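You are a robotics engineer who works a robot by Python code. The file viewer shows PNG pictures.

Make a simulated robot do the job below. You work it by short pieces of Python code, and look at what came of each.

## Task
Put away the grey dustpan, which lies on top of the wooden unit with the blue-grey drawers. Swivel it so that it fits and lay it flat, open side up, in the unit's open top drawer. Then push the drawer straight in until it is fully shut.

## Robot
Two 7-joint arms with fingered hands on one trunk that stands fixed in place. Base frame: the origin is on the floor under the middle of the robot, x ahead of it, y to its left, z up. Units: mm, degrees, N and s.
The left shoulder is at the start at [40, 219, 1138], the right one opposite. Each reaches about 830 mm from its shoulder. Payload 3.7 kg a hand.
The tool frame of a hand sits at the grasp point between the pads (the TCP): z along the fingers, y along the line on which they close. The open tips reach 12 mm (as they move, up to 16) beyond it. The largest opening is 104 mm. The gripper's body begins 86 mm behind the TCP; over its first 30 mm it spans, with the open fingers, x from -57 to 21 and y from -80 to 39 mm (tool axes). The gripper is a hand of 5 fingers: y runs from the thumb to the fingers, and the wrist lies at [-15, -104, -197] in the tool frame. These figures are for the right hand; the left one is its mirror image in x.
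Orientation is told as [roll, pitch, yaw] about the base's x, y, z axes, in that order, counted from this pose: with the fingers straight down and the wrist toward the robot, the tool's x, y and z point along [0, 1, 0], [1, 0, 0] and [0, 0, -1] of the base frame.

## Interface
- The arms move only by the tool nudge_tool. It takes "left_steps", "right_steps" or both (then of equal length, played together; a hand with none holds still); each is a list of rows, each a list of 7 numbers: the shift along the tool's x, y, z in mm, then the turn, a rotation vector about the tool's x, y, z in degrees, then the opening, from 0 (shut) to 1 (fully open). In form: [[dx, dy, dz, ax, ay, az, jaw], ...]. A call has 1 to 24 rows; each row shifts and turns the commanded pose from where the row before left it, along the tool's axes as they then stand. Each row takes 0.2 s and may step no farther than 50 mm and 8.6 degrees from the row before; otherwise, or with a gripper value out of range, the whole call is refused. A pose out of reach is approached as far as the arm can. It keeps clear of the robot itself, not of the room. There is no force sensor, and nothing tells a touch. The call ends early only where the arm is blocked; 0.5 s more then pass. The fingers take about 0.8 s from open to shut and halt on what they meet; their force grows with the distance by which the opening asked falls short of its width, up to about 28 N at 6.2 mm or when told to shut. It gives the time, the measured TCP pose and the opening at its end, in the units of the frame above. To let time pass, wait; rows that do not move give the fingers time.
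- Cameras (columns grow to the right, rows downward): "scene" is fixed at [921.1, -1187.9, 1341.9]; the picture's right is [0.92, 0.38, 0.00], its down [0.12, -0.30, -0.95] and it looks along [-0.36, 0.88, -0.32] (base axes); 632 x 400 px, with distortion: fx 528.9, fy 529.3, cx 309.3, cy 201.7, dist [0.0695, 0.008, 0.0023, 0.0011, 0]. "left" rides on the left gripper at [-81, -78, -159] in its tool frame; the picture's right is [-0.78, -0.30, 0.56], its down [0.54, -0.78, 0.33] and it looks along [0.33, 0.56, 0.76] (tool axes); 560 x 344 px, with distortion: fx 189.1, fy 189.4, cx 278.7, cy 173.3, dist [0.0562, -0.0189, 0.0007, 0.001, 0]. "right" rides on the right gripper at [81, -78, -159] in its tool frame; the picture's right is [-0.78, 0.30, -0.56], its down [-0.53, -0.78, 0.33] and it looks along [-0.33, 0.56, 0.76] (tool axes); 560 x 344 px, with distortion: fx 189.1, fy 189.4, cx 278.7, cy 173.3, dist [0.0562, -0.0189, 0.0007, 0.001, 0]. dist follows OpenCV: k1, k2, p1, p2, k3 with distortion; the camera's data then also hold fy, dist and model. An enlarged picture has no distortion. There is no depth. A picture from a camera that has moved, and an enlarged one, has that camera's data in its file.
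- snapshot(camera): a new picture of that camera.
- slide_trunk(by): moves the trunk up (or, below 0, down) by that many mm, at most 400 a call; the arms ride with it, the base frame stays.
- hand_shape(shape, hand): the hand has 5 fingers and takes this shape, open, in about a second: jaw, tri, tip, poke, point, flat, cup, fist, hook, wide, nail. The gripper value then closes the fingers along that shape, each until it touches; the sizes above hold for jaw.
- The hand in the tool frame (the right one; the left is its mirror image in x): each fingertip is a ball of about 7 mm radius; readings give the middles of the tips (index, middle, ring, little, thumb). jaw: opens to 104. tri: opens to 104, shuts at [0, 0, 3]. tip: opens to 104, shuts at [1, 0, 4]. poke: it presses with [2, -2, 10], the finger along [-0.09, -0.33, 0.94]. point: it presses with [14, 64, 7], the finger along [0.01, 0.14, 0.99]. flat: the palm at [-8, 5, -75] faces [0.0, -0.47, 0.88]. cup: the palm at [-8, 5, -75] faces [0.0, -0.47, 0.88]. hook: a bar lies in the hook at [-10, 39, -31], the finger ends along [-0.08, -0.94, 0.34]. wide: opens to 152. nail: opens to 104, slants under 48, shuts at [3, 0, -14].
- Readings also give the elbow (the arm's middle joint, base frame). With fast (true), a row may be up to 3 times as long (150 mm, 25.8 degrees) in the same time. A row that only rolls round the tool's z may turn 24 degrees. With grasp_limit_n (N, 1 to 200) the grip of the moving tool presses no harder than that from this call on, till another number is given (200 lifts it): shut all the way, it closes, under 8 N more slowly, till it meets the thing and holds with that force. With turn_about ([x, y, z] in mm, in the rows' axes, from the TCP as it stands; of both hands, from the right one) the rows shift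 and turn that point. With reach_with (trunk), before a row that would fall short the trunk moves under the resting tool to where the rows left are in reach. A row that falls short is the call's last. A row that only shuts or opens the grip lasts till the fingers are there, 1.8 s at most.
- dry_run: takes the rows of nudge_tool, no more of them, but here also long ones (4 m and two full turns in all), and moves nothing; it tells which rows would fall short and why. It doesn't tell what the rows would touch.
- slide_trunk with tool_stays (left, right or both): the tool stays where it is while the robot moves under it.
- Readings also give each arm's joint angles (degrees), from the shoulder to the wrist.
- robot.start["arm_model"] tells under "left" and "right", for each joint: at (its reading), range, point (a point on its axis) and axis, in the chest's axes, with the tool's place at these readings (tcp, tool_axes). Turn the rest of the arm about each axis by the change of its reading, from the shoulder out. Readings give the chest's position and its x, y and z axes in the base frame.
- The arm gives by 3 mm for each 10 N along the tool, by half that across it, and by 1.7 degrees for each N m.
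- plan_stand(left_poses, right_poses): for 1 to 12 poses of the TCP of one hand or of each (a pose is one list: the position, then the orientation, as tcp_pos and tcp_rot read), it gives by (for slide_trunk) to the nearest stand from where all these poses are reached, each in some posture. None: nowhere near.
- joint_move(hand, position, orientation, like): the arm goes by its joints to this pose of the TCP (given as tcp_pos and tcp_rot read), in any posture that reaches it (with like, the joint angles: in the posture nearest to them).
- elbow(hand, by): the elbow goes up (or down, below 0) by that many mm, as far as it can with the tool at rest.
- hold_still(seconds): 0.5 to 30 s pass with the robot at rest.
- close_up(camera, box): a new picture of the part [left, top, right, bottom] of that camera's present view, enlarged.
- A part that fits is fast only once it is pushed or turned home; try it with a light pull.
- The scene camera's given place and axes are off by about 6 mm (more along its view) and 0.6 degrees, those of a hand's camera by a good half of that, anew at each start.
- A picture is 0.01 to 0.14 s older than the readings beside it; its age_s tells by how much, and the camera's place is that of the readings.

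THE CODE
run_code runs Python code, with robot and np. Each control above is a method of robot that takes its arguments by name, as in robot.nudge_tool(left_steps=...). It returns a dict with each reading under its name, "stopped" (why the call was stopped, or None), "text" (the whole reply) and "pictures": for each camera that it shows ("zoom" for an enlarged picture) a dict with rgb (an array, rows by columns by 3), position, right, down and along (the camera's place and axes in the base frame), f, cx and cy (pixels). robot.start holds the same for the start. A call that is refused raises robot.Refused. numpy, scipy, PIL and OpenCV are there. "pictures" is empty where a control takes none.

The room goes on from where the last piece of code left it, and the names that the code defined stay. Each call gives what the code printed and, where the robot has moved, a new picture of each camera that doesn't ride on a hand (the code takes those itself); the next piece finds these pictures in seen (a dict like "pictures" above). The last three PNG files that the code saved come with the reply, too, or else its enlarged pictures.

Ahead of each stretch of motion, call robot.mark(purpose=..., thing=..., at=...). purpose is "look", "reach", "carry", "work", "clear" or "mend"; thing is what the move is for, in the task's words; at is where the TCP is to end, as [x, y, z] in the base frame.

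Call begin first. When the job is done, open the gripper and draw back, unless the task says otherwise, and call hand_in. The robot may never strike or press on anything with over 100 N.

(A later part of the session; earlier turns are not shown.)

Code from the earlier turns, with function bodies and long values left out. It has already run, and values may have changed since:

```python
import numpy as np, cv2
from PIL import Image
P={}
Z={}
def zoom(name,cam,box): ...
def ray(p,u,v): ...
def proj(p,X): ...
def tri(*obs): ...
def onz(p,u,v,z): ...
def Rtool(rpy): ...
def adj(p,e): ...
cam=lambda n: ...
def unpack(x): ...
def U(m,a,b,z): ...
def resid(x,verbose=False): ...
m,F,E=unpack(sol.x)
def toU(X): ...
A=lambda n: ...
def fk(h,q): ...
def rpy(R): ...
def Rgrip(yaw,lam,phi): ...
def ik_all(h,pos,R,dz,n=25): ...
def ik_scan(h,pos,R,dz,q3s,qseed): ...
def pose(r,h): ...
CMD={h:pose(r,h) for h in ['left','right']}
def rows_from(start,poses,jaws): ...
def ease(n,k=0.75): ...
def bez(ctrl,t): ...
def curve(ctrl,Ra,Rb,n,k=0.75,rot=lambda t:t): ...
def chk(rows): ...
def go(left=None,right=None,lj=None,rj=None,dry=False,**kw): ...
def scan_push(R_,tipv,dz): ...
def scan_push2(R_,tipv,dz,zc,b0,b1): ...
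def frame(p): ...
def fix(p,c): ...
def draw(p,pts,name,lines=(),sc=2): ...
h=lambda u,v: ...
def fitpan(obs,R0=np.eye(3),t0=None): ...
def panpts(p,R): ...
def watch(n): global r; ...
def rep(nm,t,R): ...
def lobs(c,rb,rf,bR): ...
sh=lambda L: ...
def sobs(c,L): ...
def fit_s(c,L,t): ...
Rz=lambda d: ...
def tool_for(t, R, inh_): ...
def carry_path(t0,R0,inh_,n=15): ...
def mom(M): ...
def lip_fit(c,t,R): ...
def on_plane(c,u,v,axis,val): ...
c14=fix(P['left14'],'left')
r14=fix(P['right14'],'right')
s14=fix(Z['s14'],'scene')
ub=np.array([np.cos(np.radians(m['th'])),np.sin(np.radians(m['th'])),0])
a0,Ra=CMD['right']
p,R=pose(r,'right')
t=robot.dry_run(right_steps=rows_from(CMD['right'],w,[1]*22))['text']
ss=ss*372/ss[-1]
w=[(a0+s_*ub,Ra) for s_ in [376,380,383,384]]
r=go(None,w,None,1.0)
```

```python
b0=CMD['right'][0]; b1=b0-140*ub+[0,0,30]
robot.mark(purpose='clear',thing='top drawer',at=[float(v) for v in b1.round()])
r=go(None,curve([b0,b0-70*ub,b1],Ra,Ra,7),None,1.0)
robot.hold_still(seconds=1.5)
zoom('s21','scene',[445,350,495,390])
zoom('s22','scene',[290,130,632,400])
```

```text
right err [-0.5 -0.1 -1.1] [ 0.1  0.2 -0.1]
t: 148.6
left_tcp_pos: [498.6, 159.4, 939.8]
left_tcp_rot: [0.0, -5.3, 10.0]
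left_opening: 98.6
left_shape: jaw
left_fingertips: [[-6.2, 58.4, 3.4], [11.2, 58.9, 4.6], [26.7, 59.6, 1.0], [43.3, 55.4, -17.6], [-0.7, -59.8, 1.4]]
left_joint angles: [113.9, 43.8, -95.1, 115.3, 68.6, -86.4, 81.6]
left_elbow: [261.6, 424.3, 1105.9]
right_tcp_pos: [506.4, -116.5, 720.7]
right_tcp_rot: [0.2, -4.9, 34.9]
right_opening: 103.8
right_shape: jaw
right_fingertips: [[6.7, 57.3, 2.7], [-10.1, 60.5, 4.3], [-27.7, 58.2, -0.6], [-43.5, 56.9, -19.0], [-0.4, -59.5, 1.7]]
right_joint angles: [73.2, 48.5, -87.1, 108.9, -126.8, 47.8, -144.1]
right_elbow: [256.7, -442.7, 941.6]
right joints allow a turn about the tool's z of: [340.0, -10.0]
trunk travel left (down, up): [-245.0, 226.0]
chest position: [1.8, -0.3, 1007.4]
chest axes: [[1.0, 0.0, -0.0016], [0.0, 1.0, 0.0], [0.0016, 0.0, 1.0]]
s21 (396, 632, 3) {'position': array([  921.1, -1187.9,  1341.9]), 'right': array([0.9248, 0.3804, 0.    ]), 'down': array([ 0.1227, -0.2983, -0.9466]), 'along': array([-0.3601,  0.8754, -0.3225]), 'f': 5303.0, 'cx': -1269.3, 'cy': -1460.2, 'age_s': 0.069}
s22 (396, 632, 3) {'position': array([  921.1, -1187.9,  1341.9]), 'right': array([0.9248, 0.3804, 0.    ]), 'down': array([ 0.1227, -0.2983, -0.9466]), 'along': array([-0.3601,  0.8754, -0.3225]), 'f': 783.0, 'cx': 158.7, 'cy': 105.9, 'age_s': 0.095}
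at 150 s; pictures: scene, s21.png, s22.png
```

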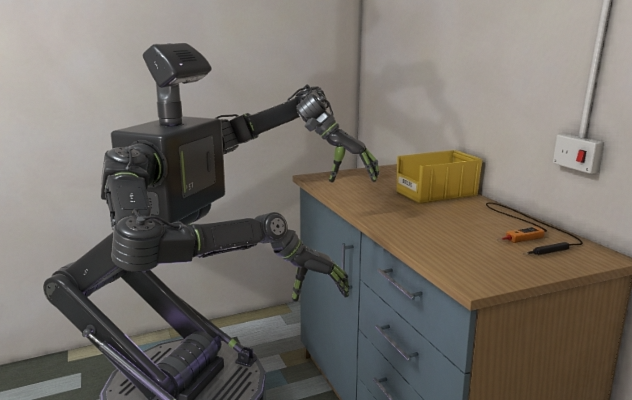

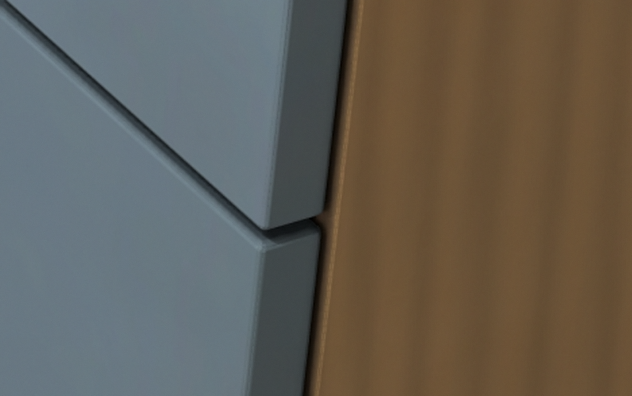

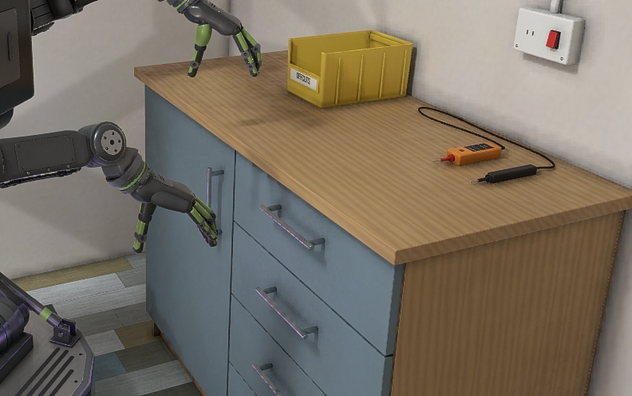

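Request:
hand_in()

```text
Handed in.
```

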